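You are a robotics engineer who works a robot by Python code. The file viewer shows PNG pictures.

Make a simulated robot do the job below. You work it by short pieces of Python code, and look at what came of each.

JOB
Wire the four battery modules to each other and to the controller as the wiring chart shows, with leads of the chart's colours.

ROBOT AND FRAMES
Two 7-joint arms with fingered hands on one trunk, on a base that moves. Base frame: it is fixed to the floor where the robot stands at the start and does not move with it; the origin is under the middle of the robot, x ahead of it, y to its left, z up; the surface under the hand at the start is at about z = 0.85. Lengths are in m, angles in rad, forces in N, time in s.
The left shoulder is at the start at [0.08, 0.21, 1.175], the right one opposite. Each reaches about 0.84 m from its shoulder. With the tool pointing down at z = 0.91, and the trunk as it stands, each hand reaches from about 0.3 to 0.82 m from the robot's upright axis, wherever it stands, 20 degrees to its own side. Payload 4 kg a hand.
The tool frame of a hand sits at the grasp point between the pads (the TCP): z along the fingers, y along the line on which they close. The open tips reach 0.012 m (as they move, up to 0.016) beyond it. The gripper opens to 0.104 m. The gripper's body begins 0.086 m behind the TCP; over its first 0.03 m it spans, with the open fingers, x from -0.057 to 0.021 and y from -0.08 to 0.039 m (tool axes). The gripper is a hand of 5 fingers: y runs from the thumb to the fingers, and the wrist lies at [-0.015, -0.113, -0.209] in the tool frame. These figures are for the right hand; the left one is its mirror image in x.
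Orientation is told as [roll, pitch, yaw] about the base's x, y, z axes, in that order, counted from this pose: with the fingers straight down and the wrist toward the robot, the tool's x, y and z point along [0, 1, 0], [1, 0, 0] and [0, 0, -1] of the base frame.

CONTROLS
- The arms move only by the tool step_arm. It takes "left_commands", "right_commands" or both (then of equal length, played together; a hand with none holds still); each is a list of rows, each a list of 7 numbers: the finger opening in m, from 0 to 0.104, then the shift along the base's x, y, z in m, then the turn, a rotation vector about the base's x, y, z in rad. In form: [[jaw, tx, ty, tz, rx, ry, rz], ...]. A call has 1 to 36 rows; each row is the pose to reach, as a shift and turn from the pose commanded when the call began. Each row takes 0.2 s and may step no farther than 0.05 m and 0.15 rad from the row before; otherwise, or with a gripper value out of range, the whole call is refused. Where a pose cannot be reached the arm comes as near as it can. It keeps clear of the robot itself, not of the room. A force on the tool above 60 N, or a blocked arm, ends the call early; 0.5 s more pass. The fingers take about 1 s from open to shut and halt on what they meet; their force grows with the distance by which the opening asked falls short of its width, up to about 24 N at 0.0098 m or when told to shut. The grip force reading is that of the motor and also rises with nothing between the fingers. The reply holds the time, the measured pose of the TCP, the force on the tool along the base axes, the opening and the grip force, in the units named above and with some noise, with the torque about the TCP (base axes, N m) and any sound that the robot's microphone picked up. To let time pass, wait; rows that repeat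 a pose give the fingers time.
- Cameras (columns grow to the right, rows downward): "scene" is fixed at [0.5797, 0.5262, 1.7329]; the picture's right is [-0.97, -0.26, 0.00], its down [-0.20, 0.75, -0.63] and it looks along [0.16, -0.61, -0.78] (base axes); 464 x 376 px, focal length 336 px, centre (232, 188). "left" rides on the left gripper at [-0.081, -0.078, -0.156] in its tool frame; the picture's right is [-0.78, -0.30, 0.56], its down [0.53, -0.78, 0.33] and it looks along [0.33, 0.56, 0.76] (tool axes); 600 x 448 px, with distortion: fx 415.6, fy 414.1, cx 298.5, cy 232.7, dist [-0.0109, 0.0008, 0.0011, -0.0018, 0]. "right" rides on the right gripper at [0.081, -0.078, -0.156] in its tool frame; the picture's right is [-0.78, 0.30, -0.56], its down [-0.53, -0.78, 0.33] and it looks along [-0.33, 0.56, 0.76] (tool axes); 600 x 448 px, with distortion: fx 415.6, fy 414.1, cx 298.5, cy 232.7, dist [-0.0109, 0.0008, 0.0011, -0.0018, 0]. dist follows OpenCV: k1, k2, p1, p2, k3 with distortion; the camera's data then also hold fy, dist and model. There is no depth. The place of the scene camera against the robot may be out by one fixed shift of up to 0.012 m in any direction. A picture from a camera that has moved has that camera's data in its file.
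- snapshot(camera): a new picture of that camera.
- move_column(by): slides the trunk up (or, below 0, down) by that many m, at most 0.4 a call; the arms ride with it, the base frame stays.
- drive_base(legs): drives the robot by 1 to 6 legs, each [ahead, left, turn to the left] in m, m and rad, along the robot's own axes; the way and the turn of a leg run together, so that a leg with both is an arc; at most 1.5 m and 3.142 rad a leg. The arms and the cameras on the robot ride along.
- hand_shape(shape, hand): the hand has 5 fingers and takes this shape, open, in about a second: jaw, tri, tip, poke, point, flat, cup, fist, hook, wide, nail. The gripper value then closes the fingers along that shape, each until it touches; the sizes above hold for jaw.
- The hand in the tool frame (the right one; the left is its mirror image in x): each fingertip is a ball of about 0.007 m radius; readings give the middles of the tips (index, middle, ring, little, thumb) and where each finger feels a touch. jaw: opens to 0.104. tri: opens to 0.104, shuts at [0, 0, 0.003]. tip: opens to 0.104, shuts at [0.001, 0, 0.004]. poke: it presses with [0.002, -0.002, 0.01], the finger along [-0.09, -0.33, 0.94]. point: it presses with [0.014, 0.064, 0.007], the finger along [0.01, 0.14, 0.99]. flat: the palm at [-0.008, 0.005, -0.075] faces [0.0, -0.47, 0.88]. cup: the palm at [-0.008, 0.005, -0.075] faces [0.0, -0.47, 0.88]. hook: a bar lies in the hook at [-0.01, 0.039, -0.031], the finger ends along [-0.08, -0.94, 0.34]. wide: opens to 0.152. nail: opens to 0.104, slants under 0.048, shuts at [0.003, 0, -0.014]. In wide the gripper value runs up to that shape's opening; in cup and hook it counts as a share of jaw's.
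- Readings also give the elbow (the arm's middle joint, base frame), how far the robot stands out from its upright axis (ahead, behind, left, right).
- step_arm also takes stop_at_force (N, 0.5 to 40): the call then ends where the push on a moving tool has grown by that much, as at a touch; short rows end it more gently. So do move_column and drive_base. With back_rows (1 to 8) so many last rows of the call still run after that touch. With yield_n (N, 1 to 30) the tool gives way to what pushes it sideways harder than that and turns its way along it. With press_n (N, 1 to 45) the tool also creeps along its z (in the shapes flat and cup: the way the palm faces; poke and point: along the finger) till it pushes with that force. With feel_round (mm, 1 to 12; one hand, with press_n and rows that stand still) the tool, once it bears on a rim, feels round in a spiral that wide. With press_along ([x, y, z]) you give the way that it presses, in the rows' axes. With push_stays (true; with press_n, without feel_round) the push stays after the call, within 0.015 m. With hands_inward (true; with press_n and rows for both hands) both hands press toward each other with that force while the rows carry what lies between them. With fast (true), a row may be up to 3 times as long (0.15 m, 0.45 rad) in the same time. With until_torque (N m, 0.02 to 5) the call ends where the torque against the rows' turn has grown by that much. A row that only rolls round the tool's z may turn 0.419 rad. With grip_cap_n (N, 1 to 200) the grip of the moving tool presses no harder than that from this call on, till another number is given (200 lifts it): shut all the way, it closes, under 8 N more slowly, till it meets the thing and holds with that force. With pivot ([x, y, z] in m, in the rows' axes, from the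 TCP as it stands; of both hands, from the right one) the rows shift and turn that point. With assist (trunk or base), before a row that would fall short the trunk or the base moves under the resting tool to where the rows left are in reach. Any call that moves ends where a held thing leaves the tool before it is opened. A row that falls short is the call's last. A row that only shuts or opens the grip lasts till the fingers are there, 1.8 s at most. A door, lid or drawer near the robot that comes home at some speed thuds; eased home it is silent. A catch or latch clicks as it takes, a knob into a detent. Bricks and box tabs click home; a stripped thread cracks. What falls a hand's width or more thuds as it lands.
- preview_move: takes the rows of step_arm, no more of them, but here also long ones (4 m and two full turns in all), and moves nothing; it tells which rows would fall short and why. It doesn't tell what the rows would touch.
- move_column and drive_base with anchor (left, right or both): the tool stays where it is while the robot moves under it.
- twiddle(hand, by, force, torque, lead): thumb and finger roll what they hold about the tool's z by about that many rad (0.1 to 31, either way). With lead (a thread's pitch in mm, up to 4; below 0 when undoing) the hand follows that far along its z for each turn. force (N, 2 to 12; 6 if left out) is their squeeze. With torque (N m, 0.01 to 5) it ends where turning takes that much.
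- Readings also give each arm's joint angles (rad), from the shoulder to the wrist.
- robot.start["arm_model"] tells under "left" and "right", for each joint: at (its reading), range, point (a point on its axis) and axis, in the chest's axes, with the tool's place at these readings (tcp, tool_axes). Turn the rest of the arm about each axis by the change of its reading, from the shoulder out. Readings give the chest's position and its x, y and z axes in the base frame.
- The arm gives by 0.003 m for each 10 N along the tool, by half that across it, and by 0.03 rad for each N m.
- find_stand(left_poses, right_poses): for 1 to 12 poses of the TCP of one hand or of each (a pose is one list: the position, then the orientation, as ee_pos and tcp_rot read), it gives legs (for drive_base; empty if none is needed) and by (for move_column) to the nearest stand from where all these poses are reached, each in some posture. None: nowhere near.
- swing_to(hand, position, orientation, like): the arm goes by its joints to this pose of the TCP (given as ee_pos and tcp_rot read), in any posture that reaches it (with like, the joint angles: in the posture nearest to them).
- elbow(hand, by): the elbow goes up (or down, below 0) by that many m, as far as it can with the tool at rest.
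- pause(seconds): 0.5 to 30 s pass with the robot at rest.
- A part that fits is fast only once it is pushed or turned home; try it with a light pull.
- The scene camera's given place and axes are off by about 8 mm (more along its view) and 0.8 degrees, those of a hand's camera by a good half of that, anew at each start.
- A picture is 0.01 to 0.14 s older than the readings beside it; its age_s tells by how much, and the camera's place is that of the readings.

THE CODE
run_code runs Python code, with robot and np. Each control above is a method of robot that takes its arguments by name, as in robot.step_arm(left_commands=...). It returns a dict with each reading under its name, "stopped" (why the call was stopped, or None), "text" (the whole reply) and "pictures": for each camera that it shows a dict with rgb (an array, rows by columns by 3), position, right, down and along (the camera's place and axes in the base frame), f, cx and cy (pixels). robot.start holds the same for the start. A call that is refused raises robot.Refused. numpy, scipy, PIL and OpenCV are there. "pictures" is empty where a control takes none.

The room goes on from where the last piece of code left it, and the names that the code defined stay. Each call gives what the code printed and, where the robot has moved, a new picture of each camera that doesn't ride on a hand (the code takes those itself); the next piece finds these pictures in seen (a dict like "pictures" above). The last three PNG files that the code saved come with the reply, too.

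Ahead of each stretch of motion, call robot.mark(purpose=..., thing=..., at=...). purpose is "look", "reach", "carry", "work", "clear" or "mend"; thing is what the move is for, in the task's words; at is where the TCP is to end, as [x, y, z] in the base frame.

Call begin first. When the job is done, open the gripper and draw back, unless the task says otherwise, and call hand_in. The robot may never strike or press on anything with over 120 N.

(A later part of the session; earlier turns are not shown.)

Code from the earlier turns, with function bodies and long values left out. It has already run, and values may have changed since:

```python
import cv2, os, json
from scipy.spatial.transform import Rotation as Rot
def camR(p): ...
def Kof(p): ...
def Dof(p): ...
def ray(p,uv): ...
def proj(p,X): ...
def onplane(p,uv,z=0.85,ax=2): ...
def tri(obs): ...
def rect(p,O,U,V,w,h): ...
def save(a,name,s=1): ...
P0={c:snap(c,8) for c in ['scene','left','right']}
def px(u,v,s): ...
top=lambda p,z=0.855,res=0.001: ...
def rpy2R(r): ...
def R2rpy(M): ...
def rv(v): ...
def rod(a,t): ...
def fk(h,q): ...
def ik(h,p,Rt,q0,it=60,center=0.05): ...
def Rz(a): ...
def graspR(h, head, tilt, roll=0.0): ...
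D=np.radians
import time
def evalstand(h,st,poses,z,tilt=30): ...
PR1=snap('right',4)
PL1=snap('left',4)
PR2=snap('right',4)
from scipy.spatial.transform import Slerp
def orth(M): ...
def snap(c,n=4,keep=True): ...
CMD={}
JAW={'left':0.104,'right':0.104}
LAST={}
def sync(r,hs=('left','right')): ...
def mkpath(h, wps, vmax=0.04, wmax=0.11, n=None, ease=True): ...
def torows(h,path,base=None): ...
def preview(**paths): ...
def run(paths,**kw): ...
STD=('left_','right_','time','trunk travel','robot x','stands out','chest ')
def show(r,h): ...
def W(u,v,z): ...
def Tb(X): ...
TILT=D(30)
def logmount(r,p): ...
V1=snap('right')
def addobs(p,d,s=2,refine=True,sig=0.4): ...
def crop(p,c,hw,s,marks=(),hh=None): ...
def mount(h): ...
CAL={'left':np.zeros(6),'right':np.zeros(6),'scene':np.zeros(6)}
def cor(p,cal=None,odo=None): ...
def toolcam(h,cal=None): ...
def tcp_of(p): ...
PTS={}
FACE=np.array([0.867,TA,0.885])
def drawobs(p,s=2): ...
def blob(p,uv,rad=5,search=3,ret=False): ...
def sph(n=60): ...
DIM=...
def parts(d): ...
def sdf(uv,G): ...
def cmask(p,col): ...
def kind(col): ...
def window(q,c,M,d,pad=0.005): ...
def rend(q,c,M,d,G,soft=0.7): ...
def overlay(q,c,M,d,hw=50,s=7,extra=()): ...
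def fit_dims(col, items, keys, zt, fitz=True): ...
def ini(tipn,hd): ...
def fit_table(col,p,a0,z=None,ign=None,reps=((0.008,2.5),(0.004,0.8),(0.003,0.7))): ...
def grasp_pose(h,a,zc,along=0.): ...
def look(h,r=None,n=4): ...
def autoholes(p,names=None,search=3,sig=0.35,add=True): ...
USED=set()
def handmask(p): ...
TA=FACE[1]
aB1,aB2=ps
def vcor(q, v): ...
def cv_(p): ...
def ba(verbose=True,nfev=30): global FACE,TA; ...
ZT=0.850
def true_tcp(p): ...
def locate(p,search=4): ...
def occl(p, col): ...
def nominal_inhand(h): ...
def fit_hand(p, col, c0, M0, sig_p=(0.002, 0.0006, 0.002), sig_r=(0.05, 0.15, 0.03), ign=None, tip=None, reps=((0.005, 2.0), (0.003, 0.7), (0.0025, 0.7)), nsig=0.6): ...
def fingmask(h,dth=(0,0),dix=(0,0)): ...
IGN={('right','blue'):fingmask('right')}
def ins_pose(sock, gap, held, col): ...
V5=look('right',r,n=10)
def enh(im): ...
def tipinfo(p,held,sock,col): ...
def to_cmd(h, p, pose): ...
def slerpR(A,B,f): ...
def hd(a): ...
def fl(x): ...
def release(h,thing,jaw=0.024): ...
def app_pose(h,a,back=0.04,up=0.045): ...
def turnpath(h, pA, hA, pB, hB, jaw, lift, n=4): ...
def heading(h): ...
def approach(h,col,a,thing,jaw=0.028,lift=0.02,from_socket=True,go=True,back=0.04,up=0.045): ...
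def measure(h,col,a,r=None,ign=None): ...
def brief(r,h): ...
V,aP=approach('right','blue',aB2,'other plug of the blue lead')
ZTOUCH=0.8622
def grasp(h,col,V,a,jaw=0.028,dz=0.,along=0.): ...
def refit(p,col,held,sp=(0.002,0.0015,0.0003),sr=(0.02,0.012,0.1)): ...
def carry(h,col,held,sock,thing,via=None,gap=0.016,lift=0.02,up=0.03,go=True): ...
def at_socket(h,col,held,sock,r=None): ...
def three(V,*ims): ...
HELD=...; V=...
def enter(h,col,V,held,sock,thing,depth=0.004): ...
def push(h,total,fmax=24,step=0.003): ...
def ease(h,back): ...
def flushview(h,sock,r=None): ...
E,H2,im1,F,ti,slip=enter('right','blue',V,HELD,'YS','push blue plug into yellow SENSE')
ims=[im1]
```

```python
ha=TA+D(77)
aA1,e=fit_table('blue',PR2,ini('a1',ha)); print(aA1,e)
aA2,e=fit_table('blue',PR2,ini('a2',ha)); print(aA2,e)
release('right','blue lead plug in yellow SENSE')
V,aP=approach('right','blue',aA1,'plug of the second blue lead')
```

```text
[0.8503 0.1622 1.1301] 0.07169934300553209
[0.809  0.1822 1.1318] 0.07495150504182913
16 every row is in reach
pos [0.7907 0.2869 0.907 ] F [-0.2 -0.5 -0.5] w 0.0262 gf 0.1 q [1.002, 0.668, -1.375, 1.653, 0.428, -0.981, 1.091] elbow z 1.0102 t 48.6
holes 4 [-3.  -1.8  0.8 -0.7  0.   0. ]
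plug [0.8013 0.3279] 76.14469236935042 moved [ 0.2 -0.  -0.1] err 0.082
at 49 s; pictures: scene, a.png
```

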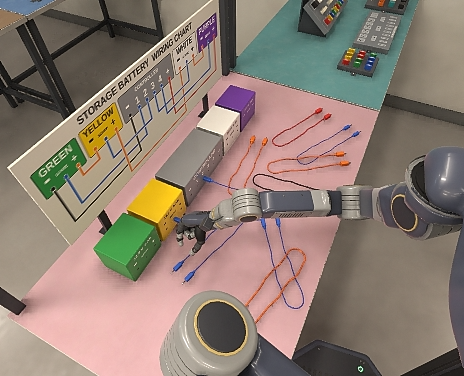

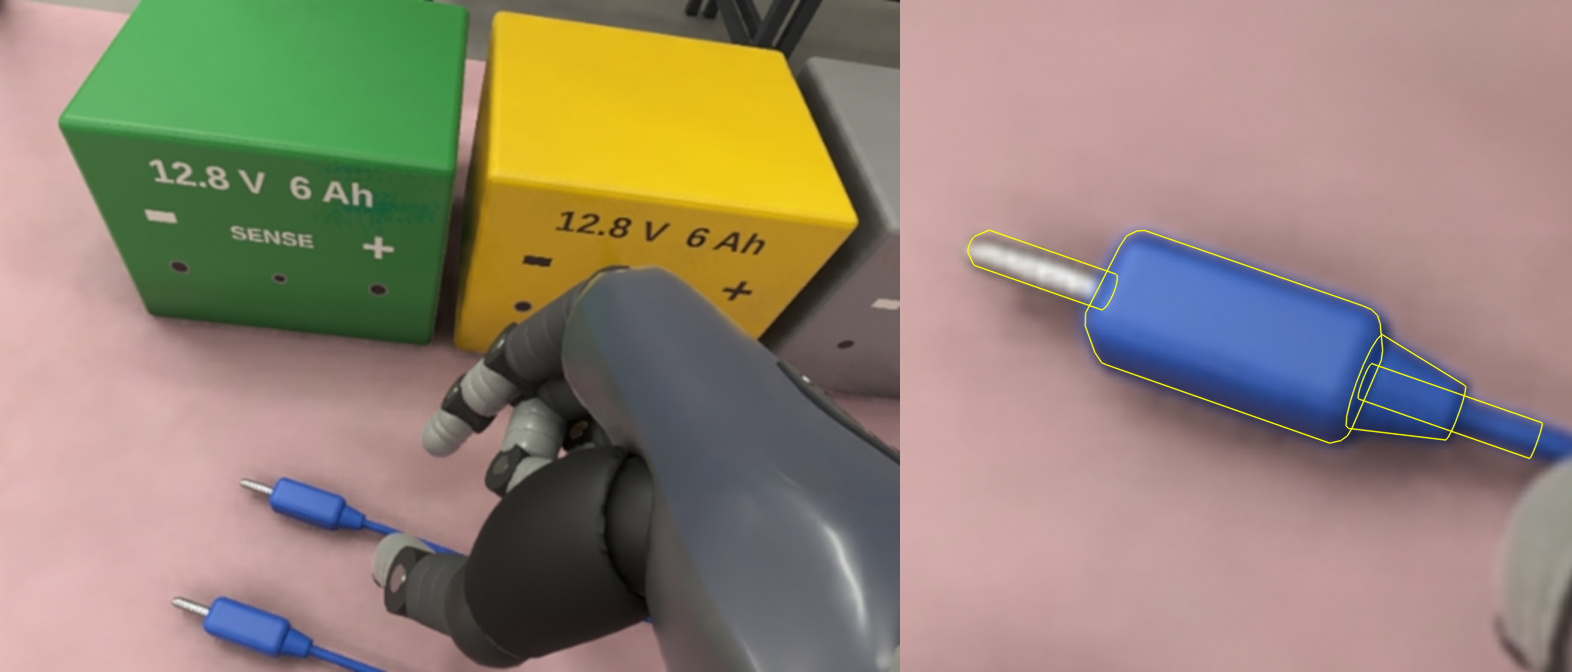

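```python
ba(verbose=False); print(CAL['right'],FACE)
def relaxed(h,held,yaw=3):
    c,M=held; N=nominal_inhand(h); a=Rot.from_matrix(N.T@M).as_rotvec(); a[2]=0.3*a[2]+D(yaw)*0.3*(1 if h=='right' else -1); return c,N@rv(a)
G,HELD,im1=grasp('right','blue',V,aP)
if 0.002<LAST['right_grip_width']<0.013:
    V,HELD,im2=carry('right','blue',relaxed('right',HELD),'C1','blue lead plug to controller socket 1',up=0.035,lift=0.035)
    save(V['rgb'],'a.png',1.5); save(np.hstack([im1,im2]),'b.png')
else: save(im1,'b.png')
```

```text
[ 0.0036 -0.0061 -0.0005 -0.0098 -0.0051  0.0072] [ 0.8807 -0.2007  0.8894]
pos [0.7987 0.3262 0.8633] F [-0.6  0.3  2.8] w 0.0041 gf 9.0 q [0.848, 0.623, -1.368, 1.496, 0.304, -0.869, 1.194] elbow z 1.0051 t 50.7
   right_touch: [[0.0015, 0.0037, 0.0052], -, -, -, [-0.0033, -0.0138, 0.0088]]
holes 5 tcp err [-0.5  0.  -0.1]
in hand [-0.     -0.0016  0.0074] [1.4 2.1 0.2] [ 0.2 -0.1  2.3]
16 every row is in reach
pos [0.833  0.069  0.8956] F [-0.1 -0.1 -0.5] w 0.0069 gf 11.1 q [0.73, 0.668, -1.007, 1.353, -0.237, -1.578, 2.124] elbow z 1.0105 t 54.5
   right_touch: [[0.0012, 0.0039, 0.0044], -, -, -, [0.0009, -0.0079, 0.0035]]
([('C-', [-0.2, 0.1]), ('C1', [0.4, -1.2]), ('C3', [-0.2, 0.3]), ('C4', [-0.0, 0.2]), ('C+', [-0.1, 0.2]), ('W-', [-0.1, -0.1]), ('WS', [0.1, -0.1])], array([ 2.2, -0.9, -1.5,  0.9, -0. ,  0. ]))
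in hand [ 0.0005 -0.0016  0.0075] [ 0.5 -0.   0.1] [ 0.7 -0.3  1.5]
tip (array([-16.4,  -1.2,   0.3]), array([1.3, 0.2]))
at 54 s; pictures: scene, a.png, b.png
```

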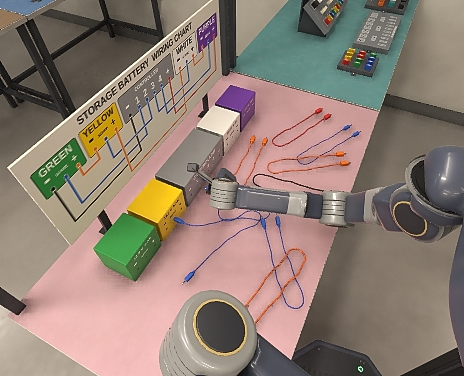

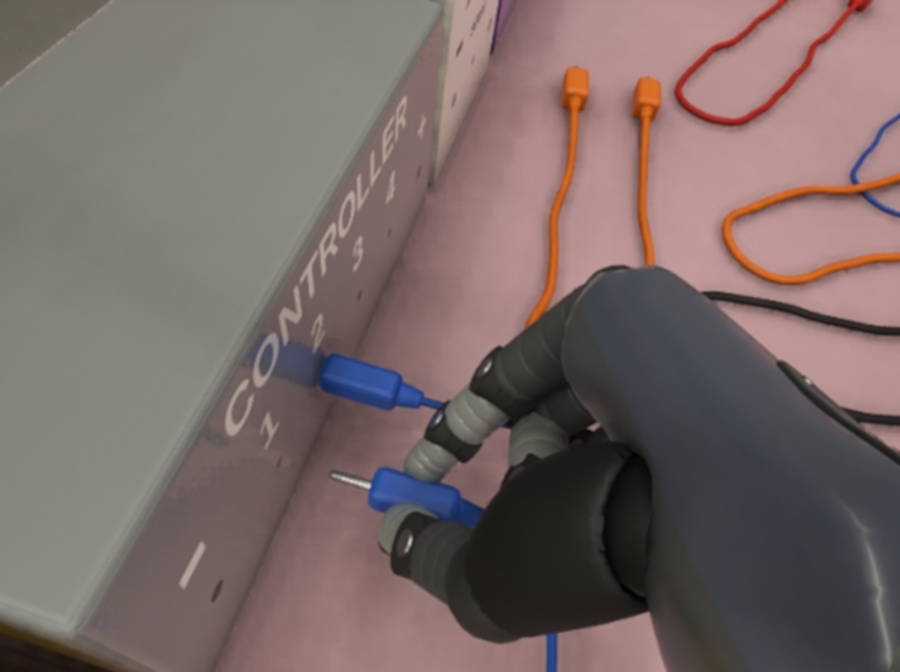

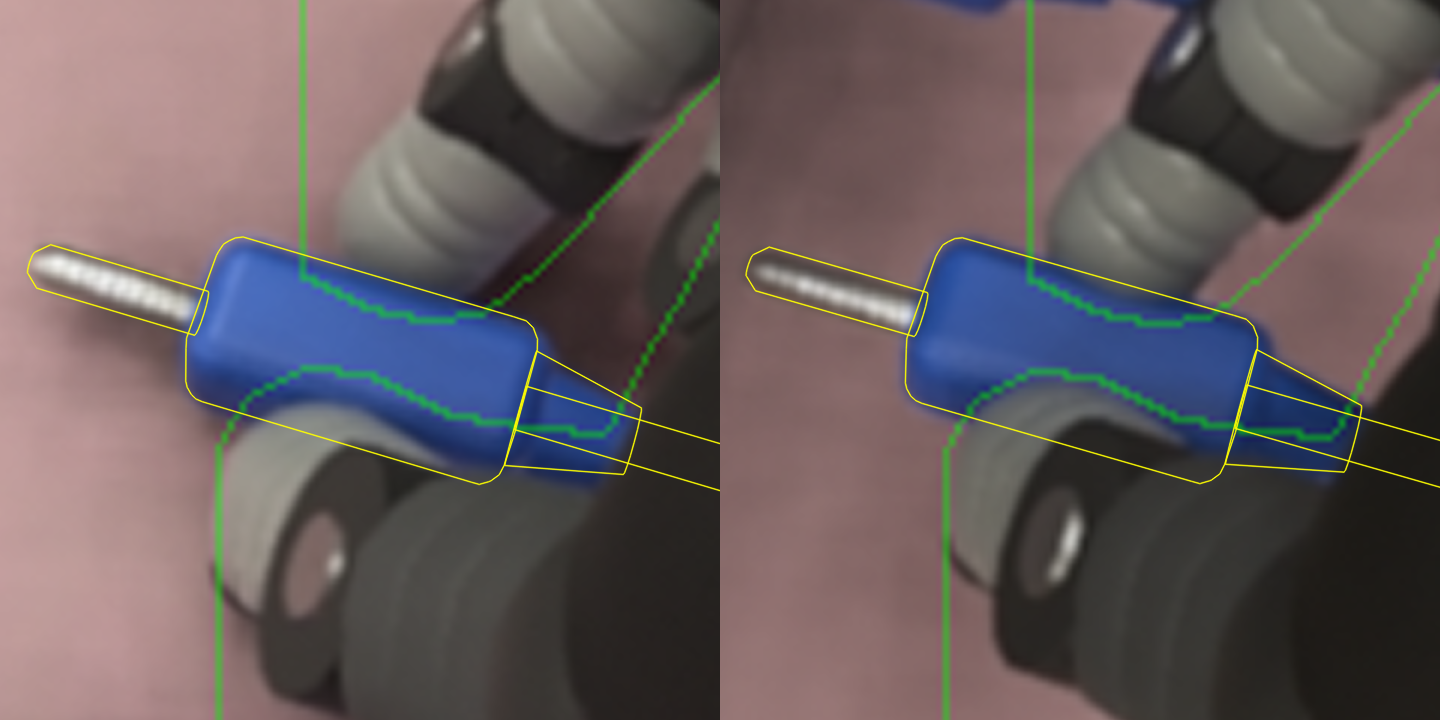

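```python
def seat(h,col,V,held,sock,thing,total=0.0215,back=0.012):
    E,H2,im1,F,ti,slip=enter(h,col,V,held,sock,thing); ims=[im1]; ok=False
    if F[0]>-3 and ti[0][0]>1.8:
        r=push(h,total)
        if 'snap' in r['text'] or 'click' in r['text']: r=ease(h,back); USED.add(sock); ok=True
        ims.append(flushview(h,sock,r))
    save(np.hstack(ims),'b.png'); print('SEATED' if ok else 'NOT SEATED'); return ok,H2
ok,H2=seat('right','blue',V,HELD,'C1','push blue plug into controller socket 1')
```

```text
pos [0.8525 0.0719 0.895 ] F [-1.6 -0.4 -0.4] w 0.007 gf 11.1 q [0.649, 0.73, -0.974, 1.241, -0.22, -1.566, 2.155] elbow z 1.0222 t 56.2
   right_touch: [[0.0017, 0.0038, 0.0042], -, -, -, [0.002, -0.0083, 0.003]]
in hand [ 0.0009 -0.0016  0.0075] [0.3 0.  0.2] [ 0.7 -0.5 -3.8]
tip (array([ 3. , -1.3,  0.3]), array([-3.5,  0.3]))
pos [0.8672 0.0719 0.8949] F [-17.1   0.8   2.4] w 0.0055 gf 24.3 q [0.593, 0.782, -0.942, 1.14, -0.192, -1.541, 2.162] elbow z 1.0293 t 58.3
   right_touch: [[0.0012, 0.0046, 0.0045], -, -, -, [-0.0005, -0.0071, 0.0018]]
   heard: snap
pos [0.8646 0.0727 0.8946] F [ 1.7 -0.4  0.1] w 0.0053 gf 23.7 q [0.63, 0.764, -0.977, 1.194, -0.195, -1.55, 2.168] elbow z 1.0285 t 59.3
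   right_touch: [[0.001, 0.0052, 0.0035], -, -, -, [0.0023, -0.0071, 0.0034]]
SEATED
at 59 s; pictures: scene, b.png
```

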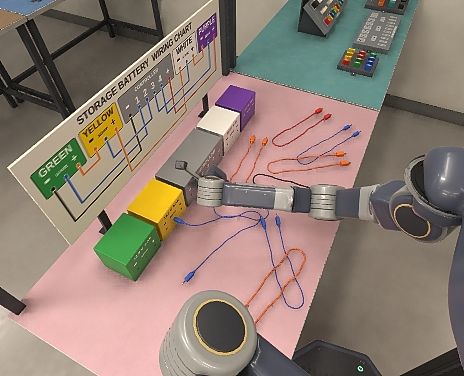

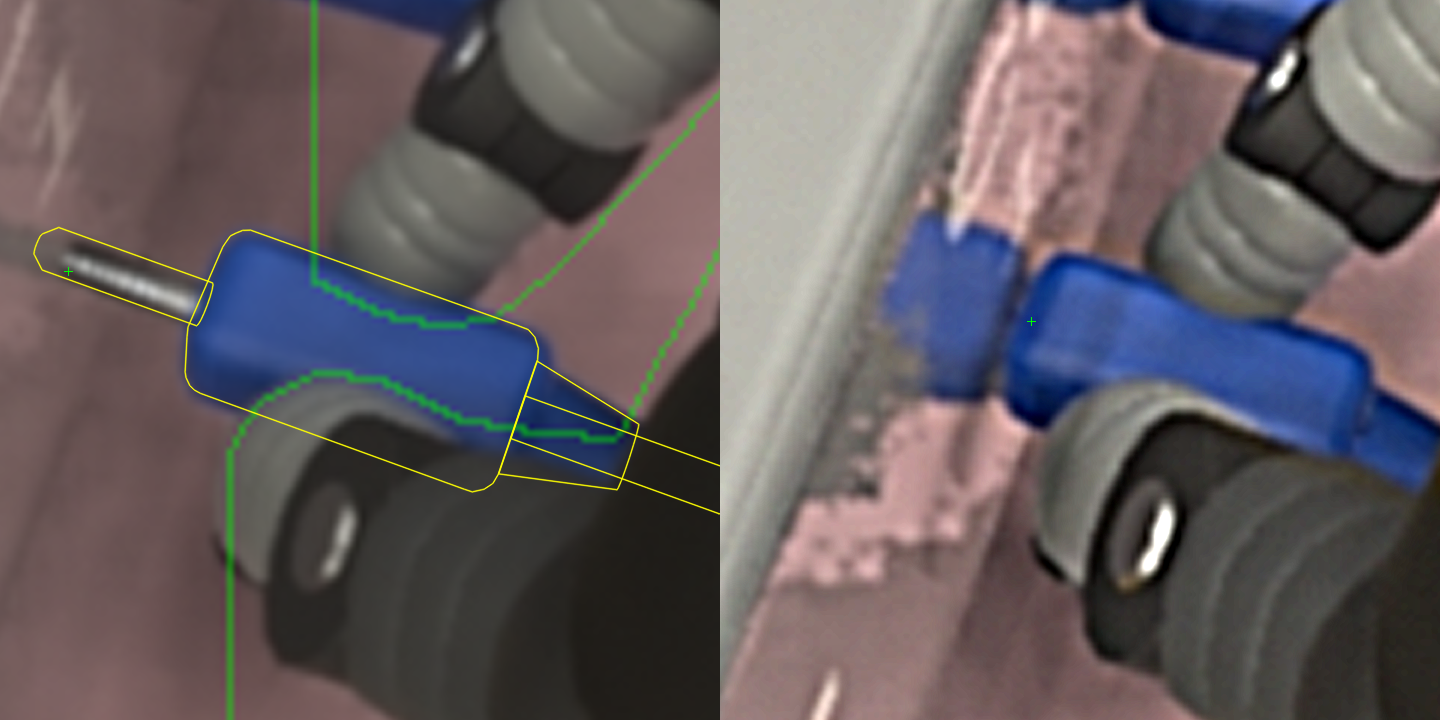

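```python
ZTOUCH=0.8627
release('right','blue lead plug in controller socket 1',0.022)
V,aP=approach('right','blue',aA2,'other plug of the second blue lead',lift=0.025)
```

```text
15 every row is in reach
pos [0.7462 0.2996 0.9082] F [-0.5 -1.  -0.1] w 0.0269 gf 0.0 q [1.126, 0.522, -1.454, 1.805, 0.314, -1.054, 1.059] elbow z 0.9884 t 64.3
holes 6 [ 2.1 -0.4  0.8 -0.7 -0.3  0.6]
plug [0.7563 0.341 ] 76.09691184534054 moved [ 0.1  1.2 -0.2] err 0.086
at 64 s; pictures: scene, a.png
```

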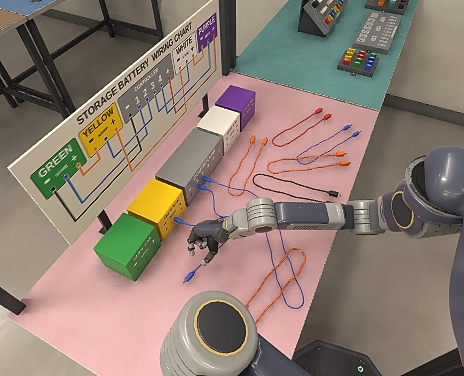

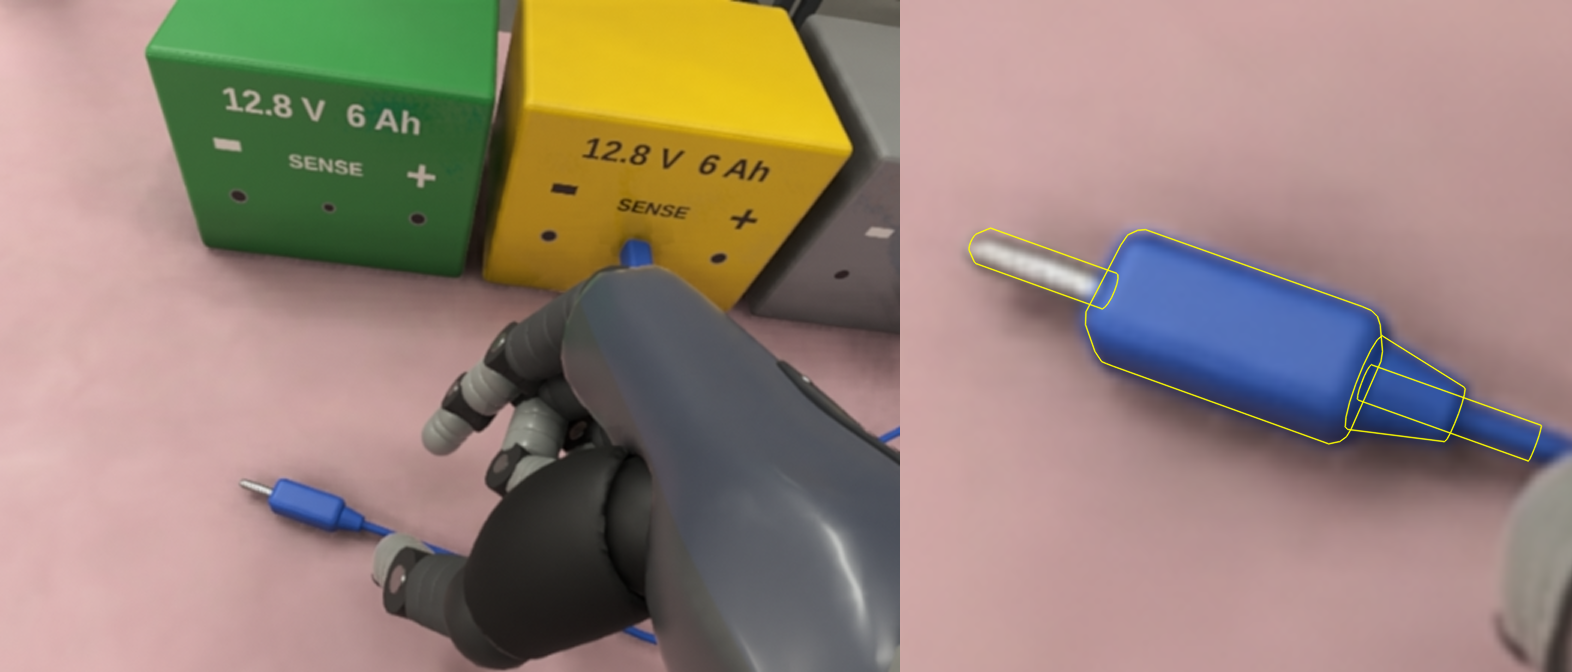

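```python
def carry(h,col,held,sock,thing,via=None,gap=0.016,lift=0.02,up=0.03,go=True,force=False):
    p0,Ra=CMD[h]; pi_,Ri=ins_pose(sock,gap,held,col); h0=heading(h)
    pA=p0+np.array([0,0,up]); pB=pi_+W(-0.014,0,0.012)
    mid=via if via is not None else (turnpath(h,pA,h0,pB,TA,0,lift) if np.linalg.norm(pB-pA)>0.07 or abs(h0-TA)>1 else [])
    path=mkpath(h,[(pA,Ra,0)]+mid+[(pB,Ri,0),(pi_,Ri,0)],vmax=0.03)
    t=preview(**{h:path+[(pi_+W(0.045,0,0),Ri,0)]}); print(len(path),t.split('\n')[0] if 'every row' in t else t)
    if not go or ('every row' not in t and not force): return None,held,None
    robot.mark(purpose="carry",thing=thing,at=fl(pi_))
    r=run({h:path}); brief(r,h)
    return at_socket(h,col,held,sock,r)
def pick_and_bring(h,col,V,aP,sock,thing,dz=0.,**kw):
    G,held,im1=grasp(h,col,V,aP,jaw=JAW[h],dz=dz)
    if 0.002<LAST[h+'_grip_width']<0.018:
        V2,held,im2=carry(h,col,relaxed(h,held),sock,thing,**kw)
        if V2 is not None:
            save(V2['rgb'],'a.png',1.5); save(np.hstack([im1,im2]),'b.png'); return V2,held
    save(im1,'b.png'); return G,held
V,HELD=pick_and_bring('right','blue',V,aP,'GS','blue lead plug to green SENSE',lift=0.005)
```

```text
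pos [0.7554 0.3403 0.8625] F [-0.9 -0.2  1.9] w 0.0103 gf 0.1 q [0.969, 0.464, -1.436, 1.648, 0.176, -0.939, 1.161] elbow z 0.9815 t 66.3
   right_touch: [-, -, -, -, [-0.0048, -0.0162, 0.0109]]
holes 5 tcp err [-1.  -0.3 -0.5]
in hand [-0.0006 -0.0008  0.0072] [0.2 1.6 0.2] [ 0.1 -0.1  3.3]
16 every row is in reach
pos [0.8329 0.3513 0.895 ] F [ 0.3 -0.5  0.3] w 0.0085 gf 11.4 q [-0.166, 0.911, -0.796, 0.838, -0.182, -1.801, 2.559] elbow z 1.0564 t 70.7
   right_touch: [[0.0021, 0.0038, 0.0048], -, -, -, [0.0018, -0.0079, 0.0031]]
([('G-', [0.1, 0.1]), ('G+', [0.0, -0.1]), ('Y-', [-0.1, 0.1]), ('Y+', [0.1, 0.1])], array([-1.2,  1.8, -1.9,  0.6,  0.1,  0.1]))
in hand [ 0.     -0.002   0.0074] [0.7 1.1 0.1] [ 0.1 -0.   6.7]
tip (array([-16.3,   2. ,  -0.3]), array([6.9, 0.2]))
at 71 s; pictures: scene, a.png, b.png
```

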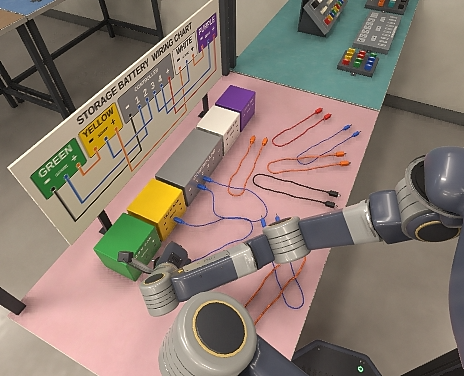

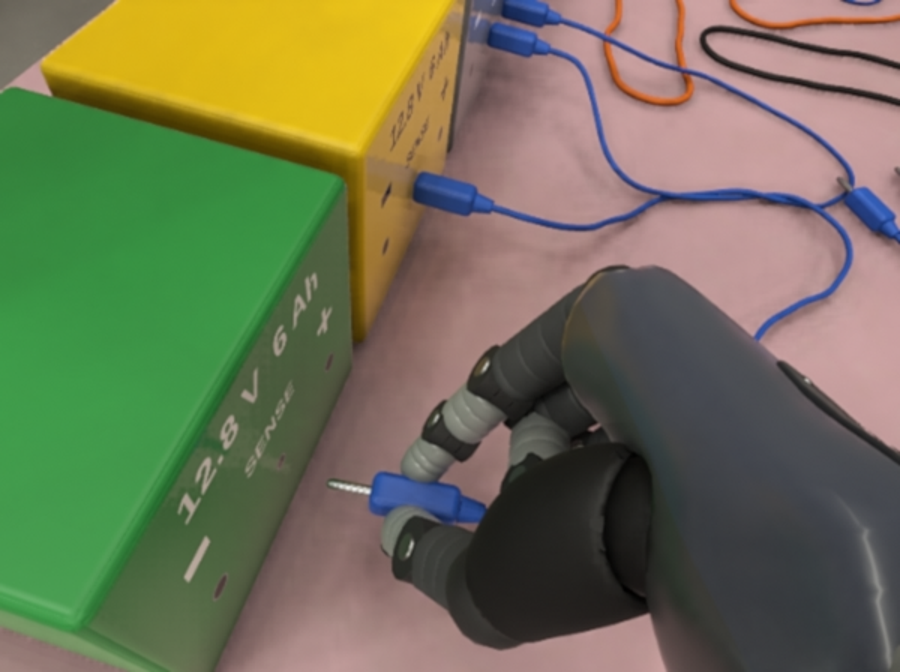

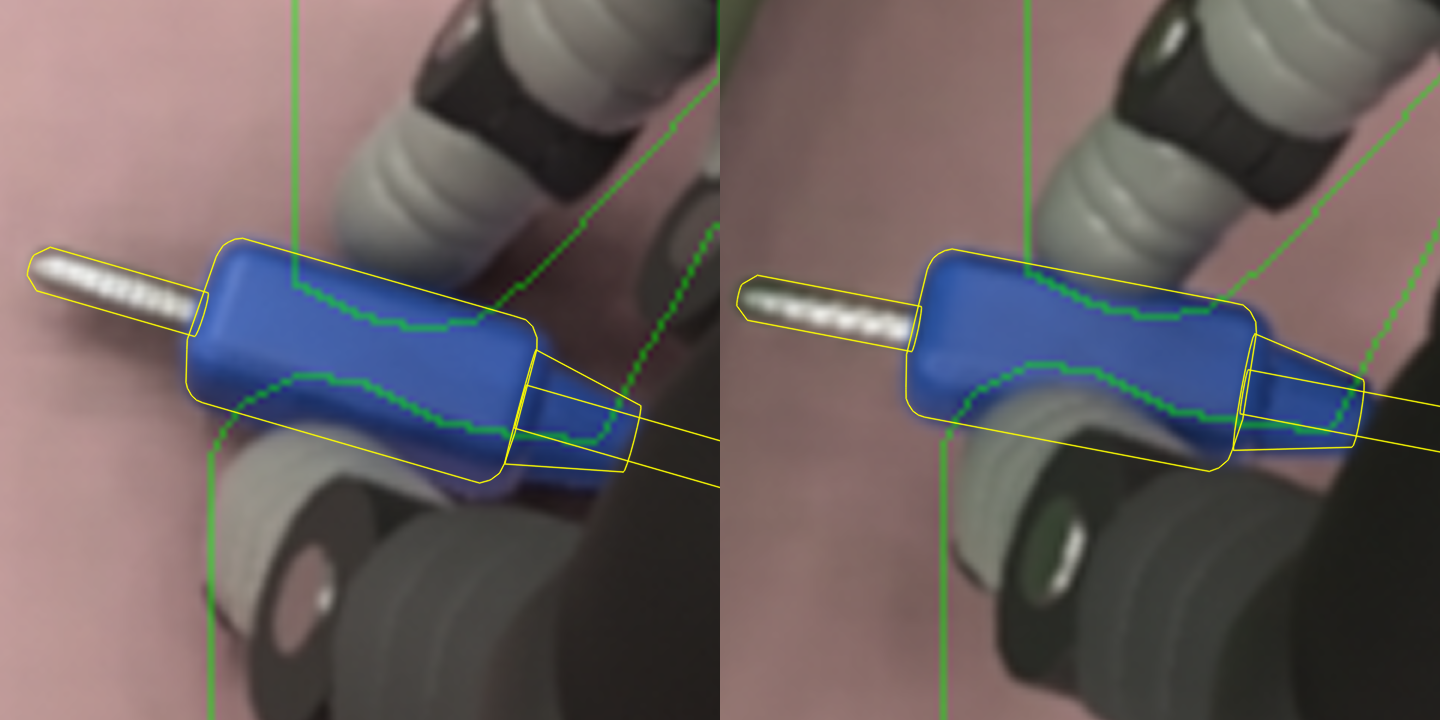

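```python
ok,H2=seat('right','blue',V,HELD,'GS','push blue plug into green SENSE')
```

```text
pos [0.8528 0.3542 0.8968] F [-0.6  0.5 -0.8] w 0.009 gf 11.3 q [-0.272, 1.042, -0.723, 0.546, -0.143, -1.749, 2.641] elbow z 1.0844 t 72.6
   right_touch: [[0.0029, 0.0039, 0.004], -, -, -, [0.0018, -0.0082, 0.0026]]
in hand [ 0.0004 -0.0017  0.0074] [ 0.2 -0.3  0.1] [ 0.5 -0.1 -1.2]
tip (array([ 4.1, -0.1,  1.1]), array([-1.3, -0.3]))
pos [0.8693 0.3541 0.8963] F [-13.8  -1.7   2.4] w 0.006 gf 23.7 q [-0.323, 1.126, -0.703, 0.351, -0.127, -1.653, 2.634] elbow z 1.1071 t 74.6
   right_touch: [[0.0004, 0.0053, 0.0047], -, -, -, [-0.0015, -0.0075, 0.0027]]
   heard: snap
pos [0.8654 0.354  0.8944] F [ 3.7 -0.4  0. ] w 0.006 gf 23.7 q [-0.295, 1.082, -0.712, 0.454, -0.141, -1.695, 2.635] elbow z 1.0962 t 75.4
   right_touch: [[0.0007, 0.005, 0.0045], -, -, -, [0.0014, -0.0067, 0.0023]]
SEATED
at 75 s; pictures: scene, b.png
```

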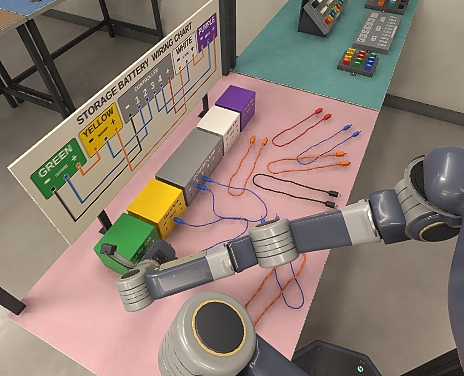

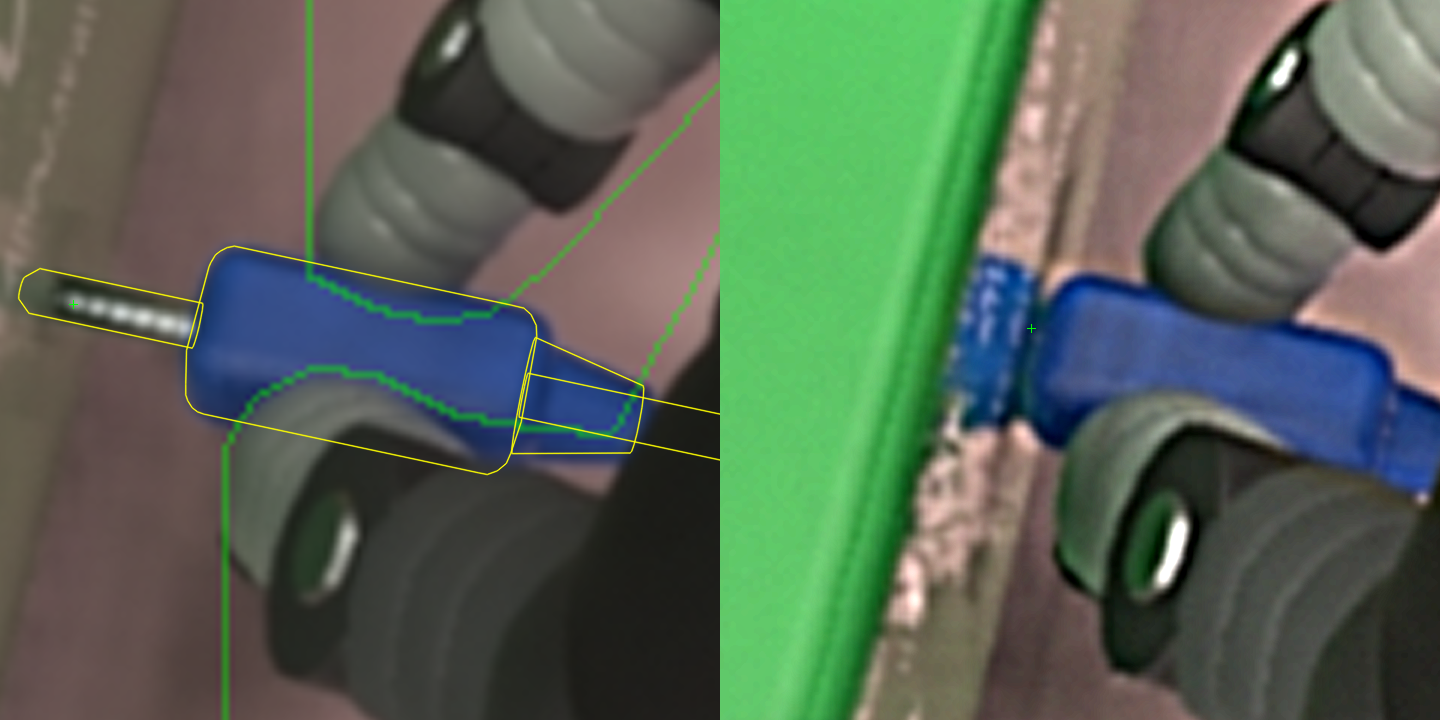

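```python
def seed(p,uvc,uvt,s=2,z=0.8575):
    q=cv_(p); c=onplane(q,px(*uvc,s),z); t=onplane(q,px(*uvt,s),z); return np.r_[c[:2],np.arctan2(t[1]-c[1],t[0]-c[0])]
o1=seed(P0['left'],(640,595),(611,598)); o2=seed(P0['left'],(635,674),(606,676))
o3=seed(PR1,(535,478),(553,493)); o4=seed(PR1,(517,521),(535,538))
t=time.time()
dd,zp,ps=fit_dims('orange',[([P0['left'],PL1],o1),([P0['left'],PL1],o2),([PR1,V5,V1],o3),([PR1,V5,P0['right']],o4)],['L','W','H','Lc','r1','r2'],0.8575)
print({k:round(float(v),4) for k,v in dd.items()},zp,ps,np.degrees(ps[:,2]-TA),time.time()-t)
OA1,OA2,OB1,OB2=ps
save(np.vstack([np.hstack([overlay(cv_(p),np.r_[ps[i][:2],zp],Rz(ps[i][2]),dd,25,10) for p,i in row]) for row in (((P0['left'],0),(P0['left'],1),(PR1,2)),((V5,2),(V1,2),(P0['right'],3)))]),'a.png')
```

```text
{'L': 0.0267, 'W': 0.0139, 'H': 0.0142, 'r': 0.002, 'Lc': 0.0251, 'r1': 0.0051, 'r2': 0.0, 'Lp': 0.0095, 'rp': 0.0027, 'rc': 0.0025} 0.8563214667823554 [[ 0.6569  0.2575  1.1247]
 [ 0.6156  0.2773  1.1189]
 [ 0.7602 -0.3893 -1.6294]
 [ 0.714  -0.3896 -1.6986]] [ 75.9394  75.6091 -81.8598 -85.8228] 8.380220413208008
at 75 s; pictures: a.png
```

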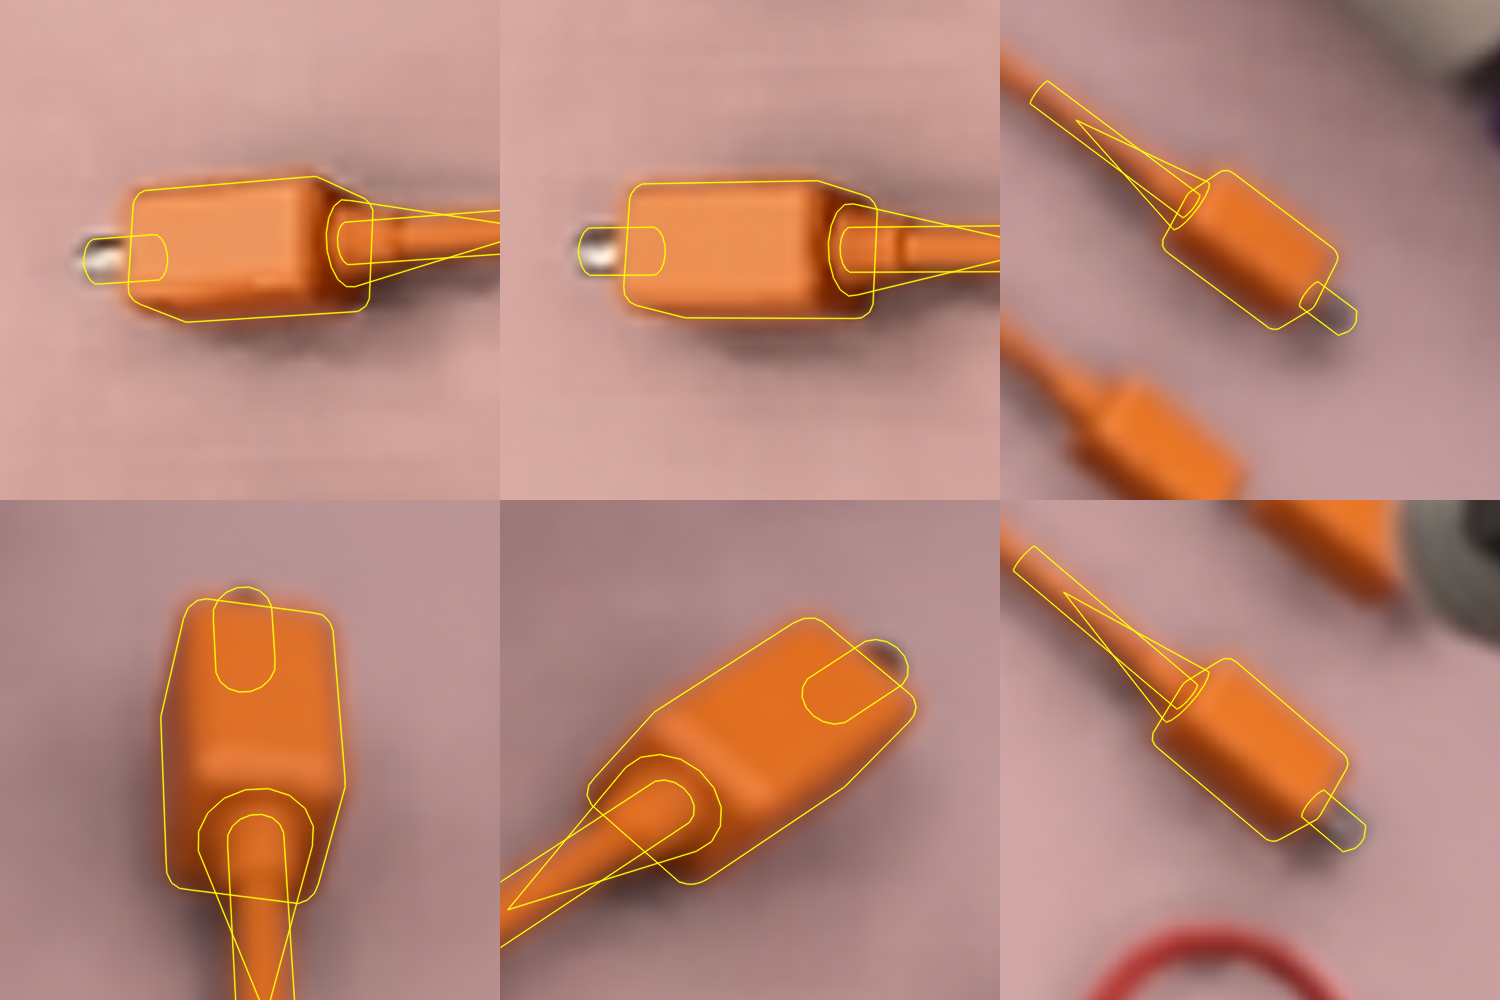

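```python
DIM['pow'].update(L=0.026,W=0.014,H=0.014,Lc=0.009,r1=0.0047,r2=0.0033,Lp=0.010,rp=0.00275,rc=0.0025)
def grasp(h,col,V,a,jaw=0.028,dz=0.,along=0.):
    d=DIM[kind(col)]; pg,Rg=grasp_pose(h,a,0.86,along); pg[2]=ZTOUCH+dz
    sg=1 if h=='right' else -1
    off=CMD[h][0]-true_tcp(V)[0]; off=np.clip(off,-0.0015,0.0015)*0.5+Rg[:,1]*0.001; off[2]=0
    path=mkpath(h,[(pg+off-hd(a[2])*0.005+np.array([0,0,0.014]),Rg,jaw),(pg+off+np.array([0,0,0.002]),Rg,jaw)],vmax=0.022)+[(pg+off,Rg,jaw)]
    r=run({h:path})
    r=robot.step_arm(**{h+'_commands':[[0,0,0,0,0,0,0]]}); JAW[h]=0; sync(r,()); brief(r,h)
    G=look(h,r); lo=locate(G); tp,tR=true_tcp(G); print('holes',len(lo[0]),'tcp err',np.round((tp-pg)*1000,1))
    if not lo[0]: tp[2]=np.mean([tp[2],pg[2],r[h+'_ee_pos'][2]])
    c0=tR.T@(np.r_[a[:2],ZT+d['H']/2]-tp); M0=tR.T@Rz(a[2])
    ign=IGN.get((h,kind(col)))
    c,M,x,q=fit_hand(G,col,c0,M0,sig_p=(0.003,0.003,0.0004),sig_r=(0.02,0.01,0.15),ign=ign); print('in hand',c,np.round(x[:3]*1000,1),np.round(np.degrees(x[3:]),1))
    return G,(c,M),overlay(q,c,M,d,60,6)
def pick_and_bring(h,col,V,aP,sock,thing,dz=0.,**kw):
    G,held,im1=grasp(h,col,V,aP,jaw=JAW[h],dz=dz)
    if 0.002<LAST[h+'_grip_width']<0.018 and LAST[h+'_gripper_force']>6:
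        V2,held,im2=carry(h,col,relaxed(h,held),sock,thing,**kw)
        if V2 is not None:
            save(V2['rgb'],'a.png',1.5); save(np.hstack([im1,im2]),'b.png'); return V2,held
    print('NOT CARRIED'); save(im1,'b.png'); return G,held
IGN['right','pow']=fingmask('right',dth=(-0.8,2.5),dix=(0.8,-2.0))
release('right','blue lead plug in green SENSE')
V,aP=approach('right','orange',OA1,'plug of an orange lead',jaw=0.031)
```

```text
16 every row is in reach
pos [0.5812 0.3401 0.9068] F [-0.4 -0.3 -0.3] w 0.0295 gf 0.1 q [1.391, 0.749, -2.334, 2.232, -0.173, -1.196, 1.824] elbow z 1.0404 t 80.6
holes 5 [ 0.9 -1.5  0.8 -0.1 -0.8 -0.7]
plug [0.5923 0.3841] 75.46874178493329 moved [ 0.1  0.8 -0.5] err 0.163
at 81 s; pictures: scene, a.png
```

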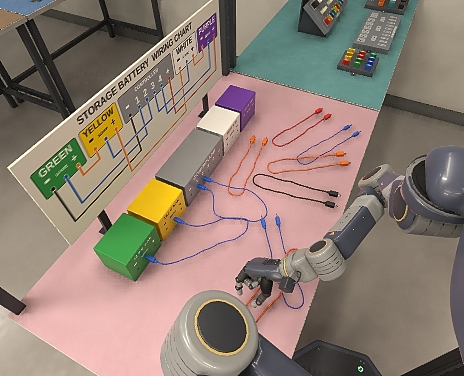

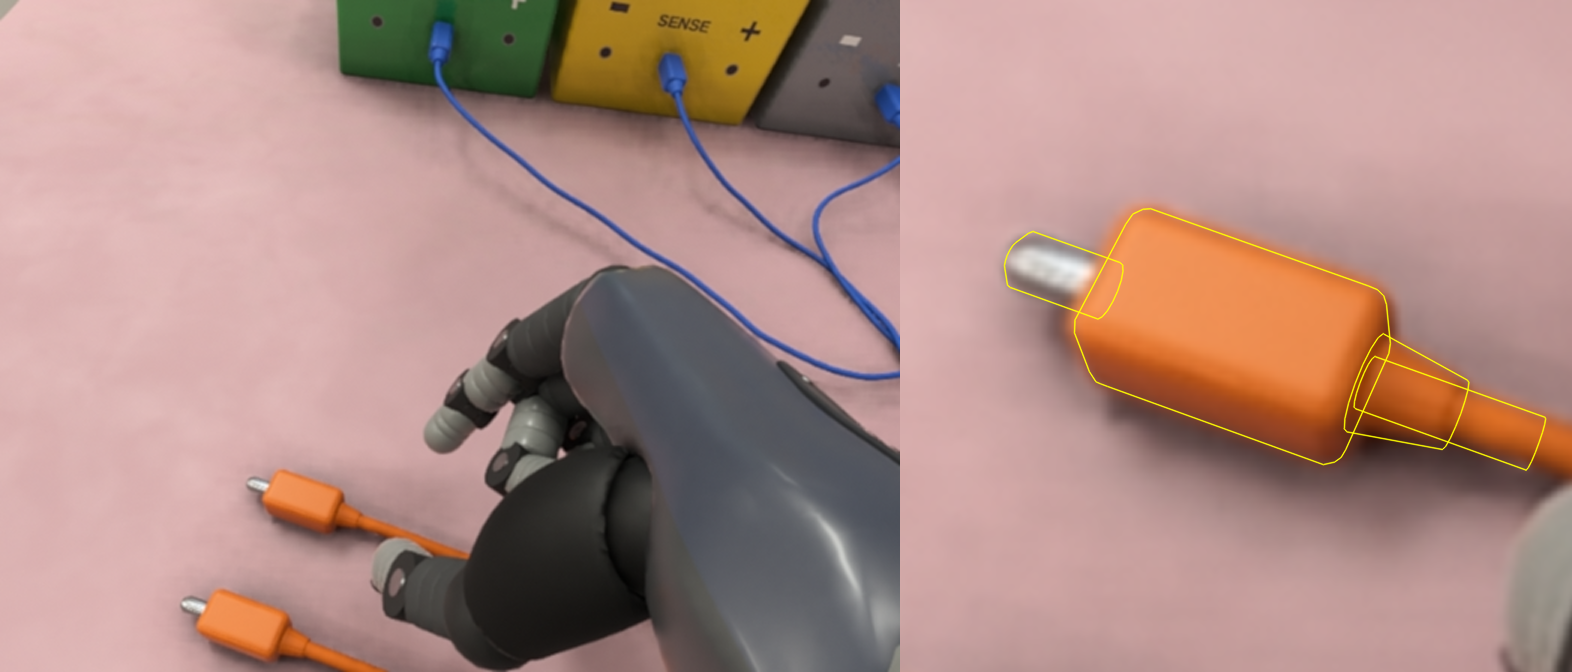

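```python
V,HELD=pick_and_bring('right','orange',V,aP,'Y-','orange lead plug to yellow minus',dz=0.0006,lift=0.025)
```

```text
pos [0.5912 0.3806 0.8624] F [-0.8  0.1  0. ] w 0.0106 gf 11.0 q [1.285, 0.585, -2.311, 2.032, -0.276, -1.166, 1.852] elbow z 1.0086 t 83.5
   right_touch: [[0.001, 0.0096, 0.0041], -, -, -, [-0.0002, -0.0064, 0.0026]]
holes 1 tcp err [-0.9 -0.8  0. ]
in hand [0.0007 0.0012 0.0065] [ 0.6 -0.7  1. ] [ 1.3 -0.2  2.9]
16 every row is in reach
pos [0.837  0.2545 0.8933] F [-0.8 -0.1  0.3] w 0.0111 gf 10.6 q [0.136, 0.775, -0.866, 1.1, -0.26, -1.782, 2.41] elbow z 1.0277 t 87.2
   right_touch: [[0.0004, 0.0088, 0.0045], -, -, -, [0.0007, -0.0057, 0.003]]
([('G+', [-0.1, 0.2]), ('Y-', [0.4, -1.7]), ('Y+', [-0.2, 0.3]), ('C-', [-0.1, 0.2])], array([ 0.1, -0.4, -0.4,  1.1, -0.1,  0.3]))
in hand [0.0012 0.0009 0.0062] [0.3 0.3 0.5] [ 1.4 -0.8 -0.6]
tip (array([-16.4,  -1.5,   0. ]), array([-0.4,  0.8]))
at 87 s; pictures: scene, a.png, b.png
```

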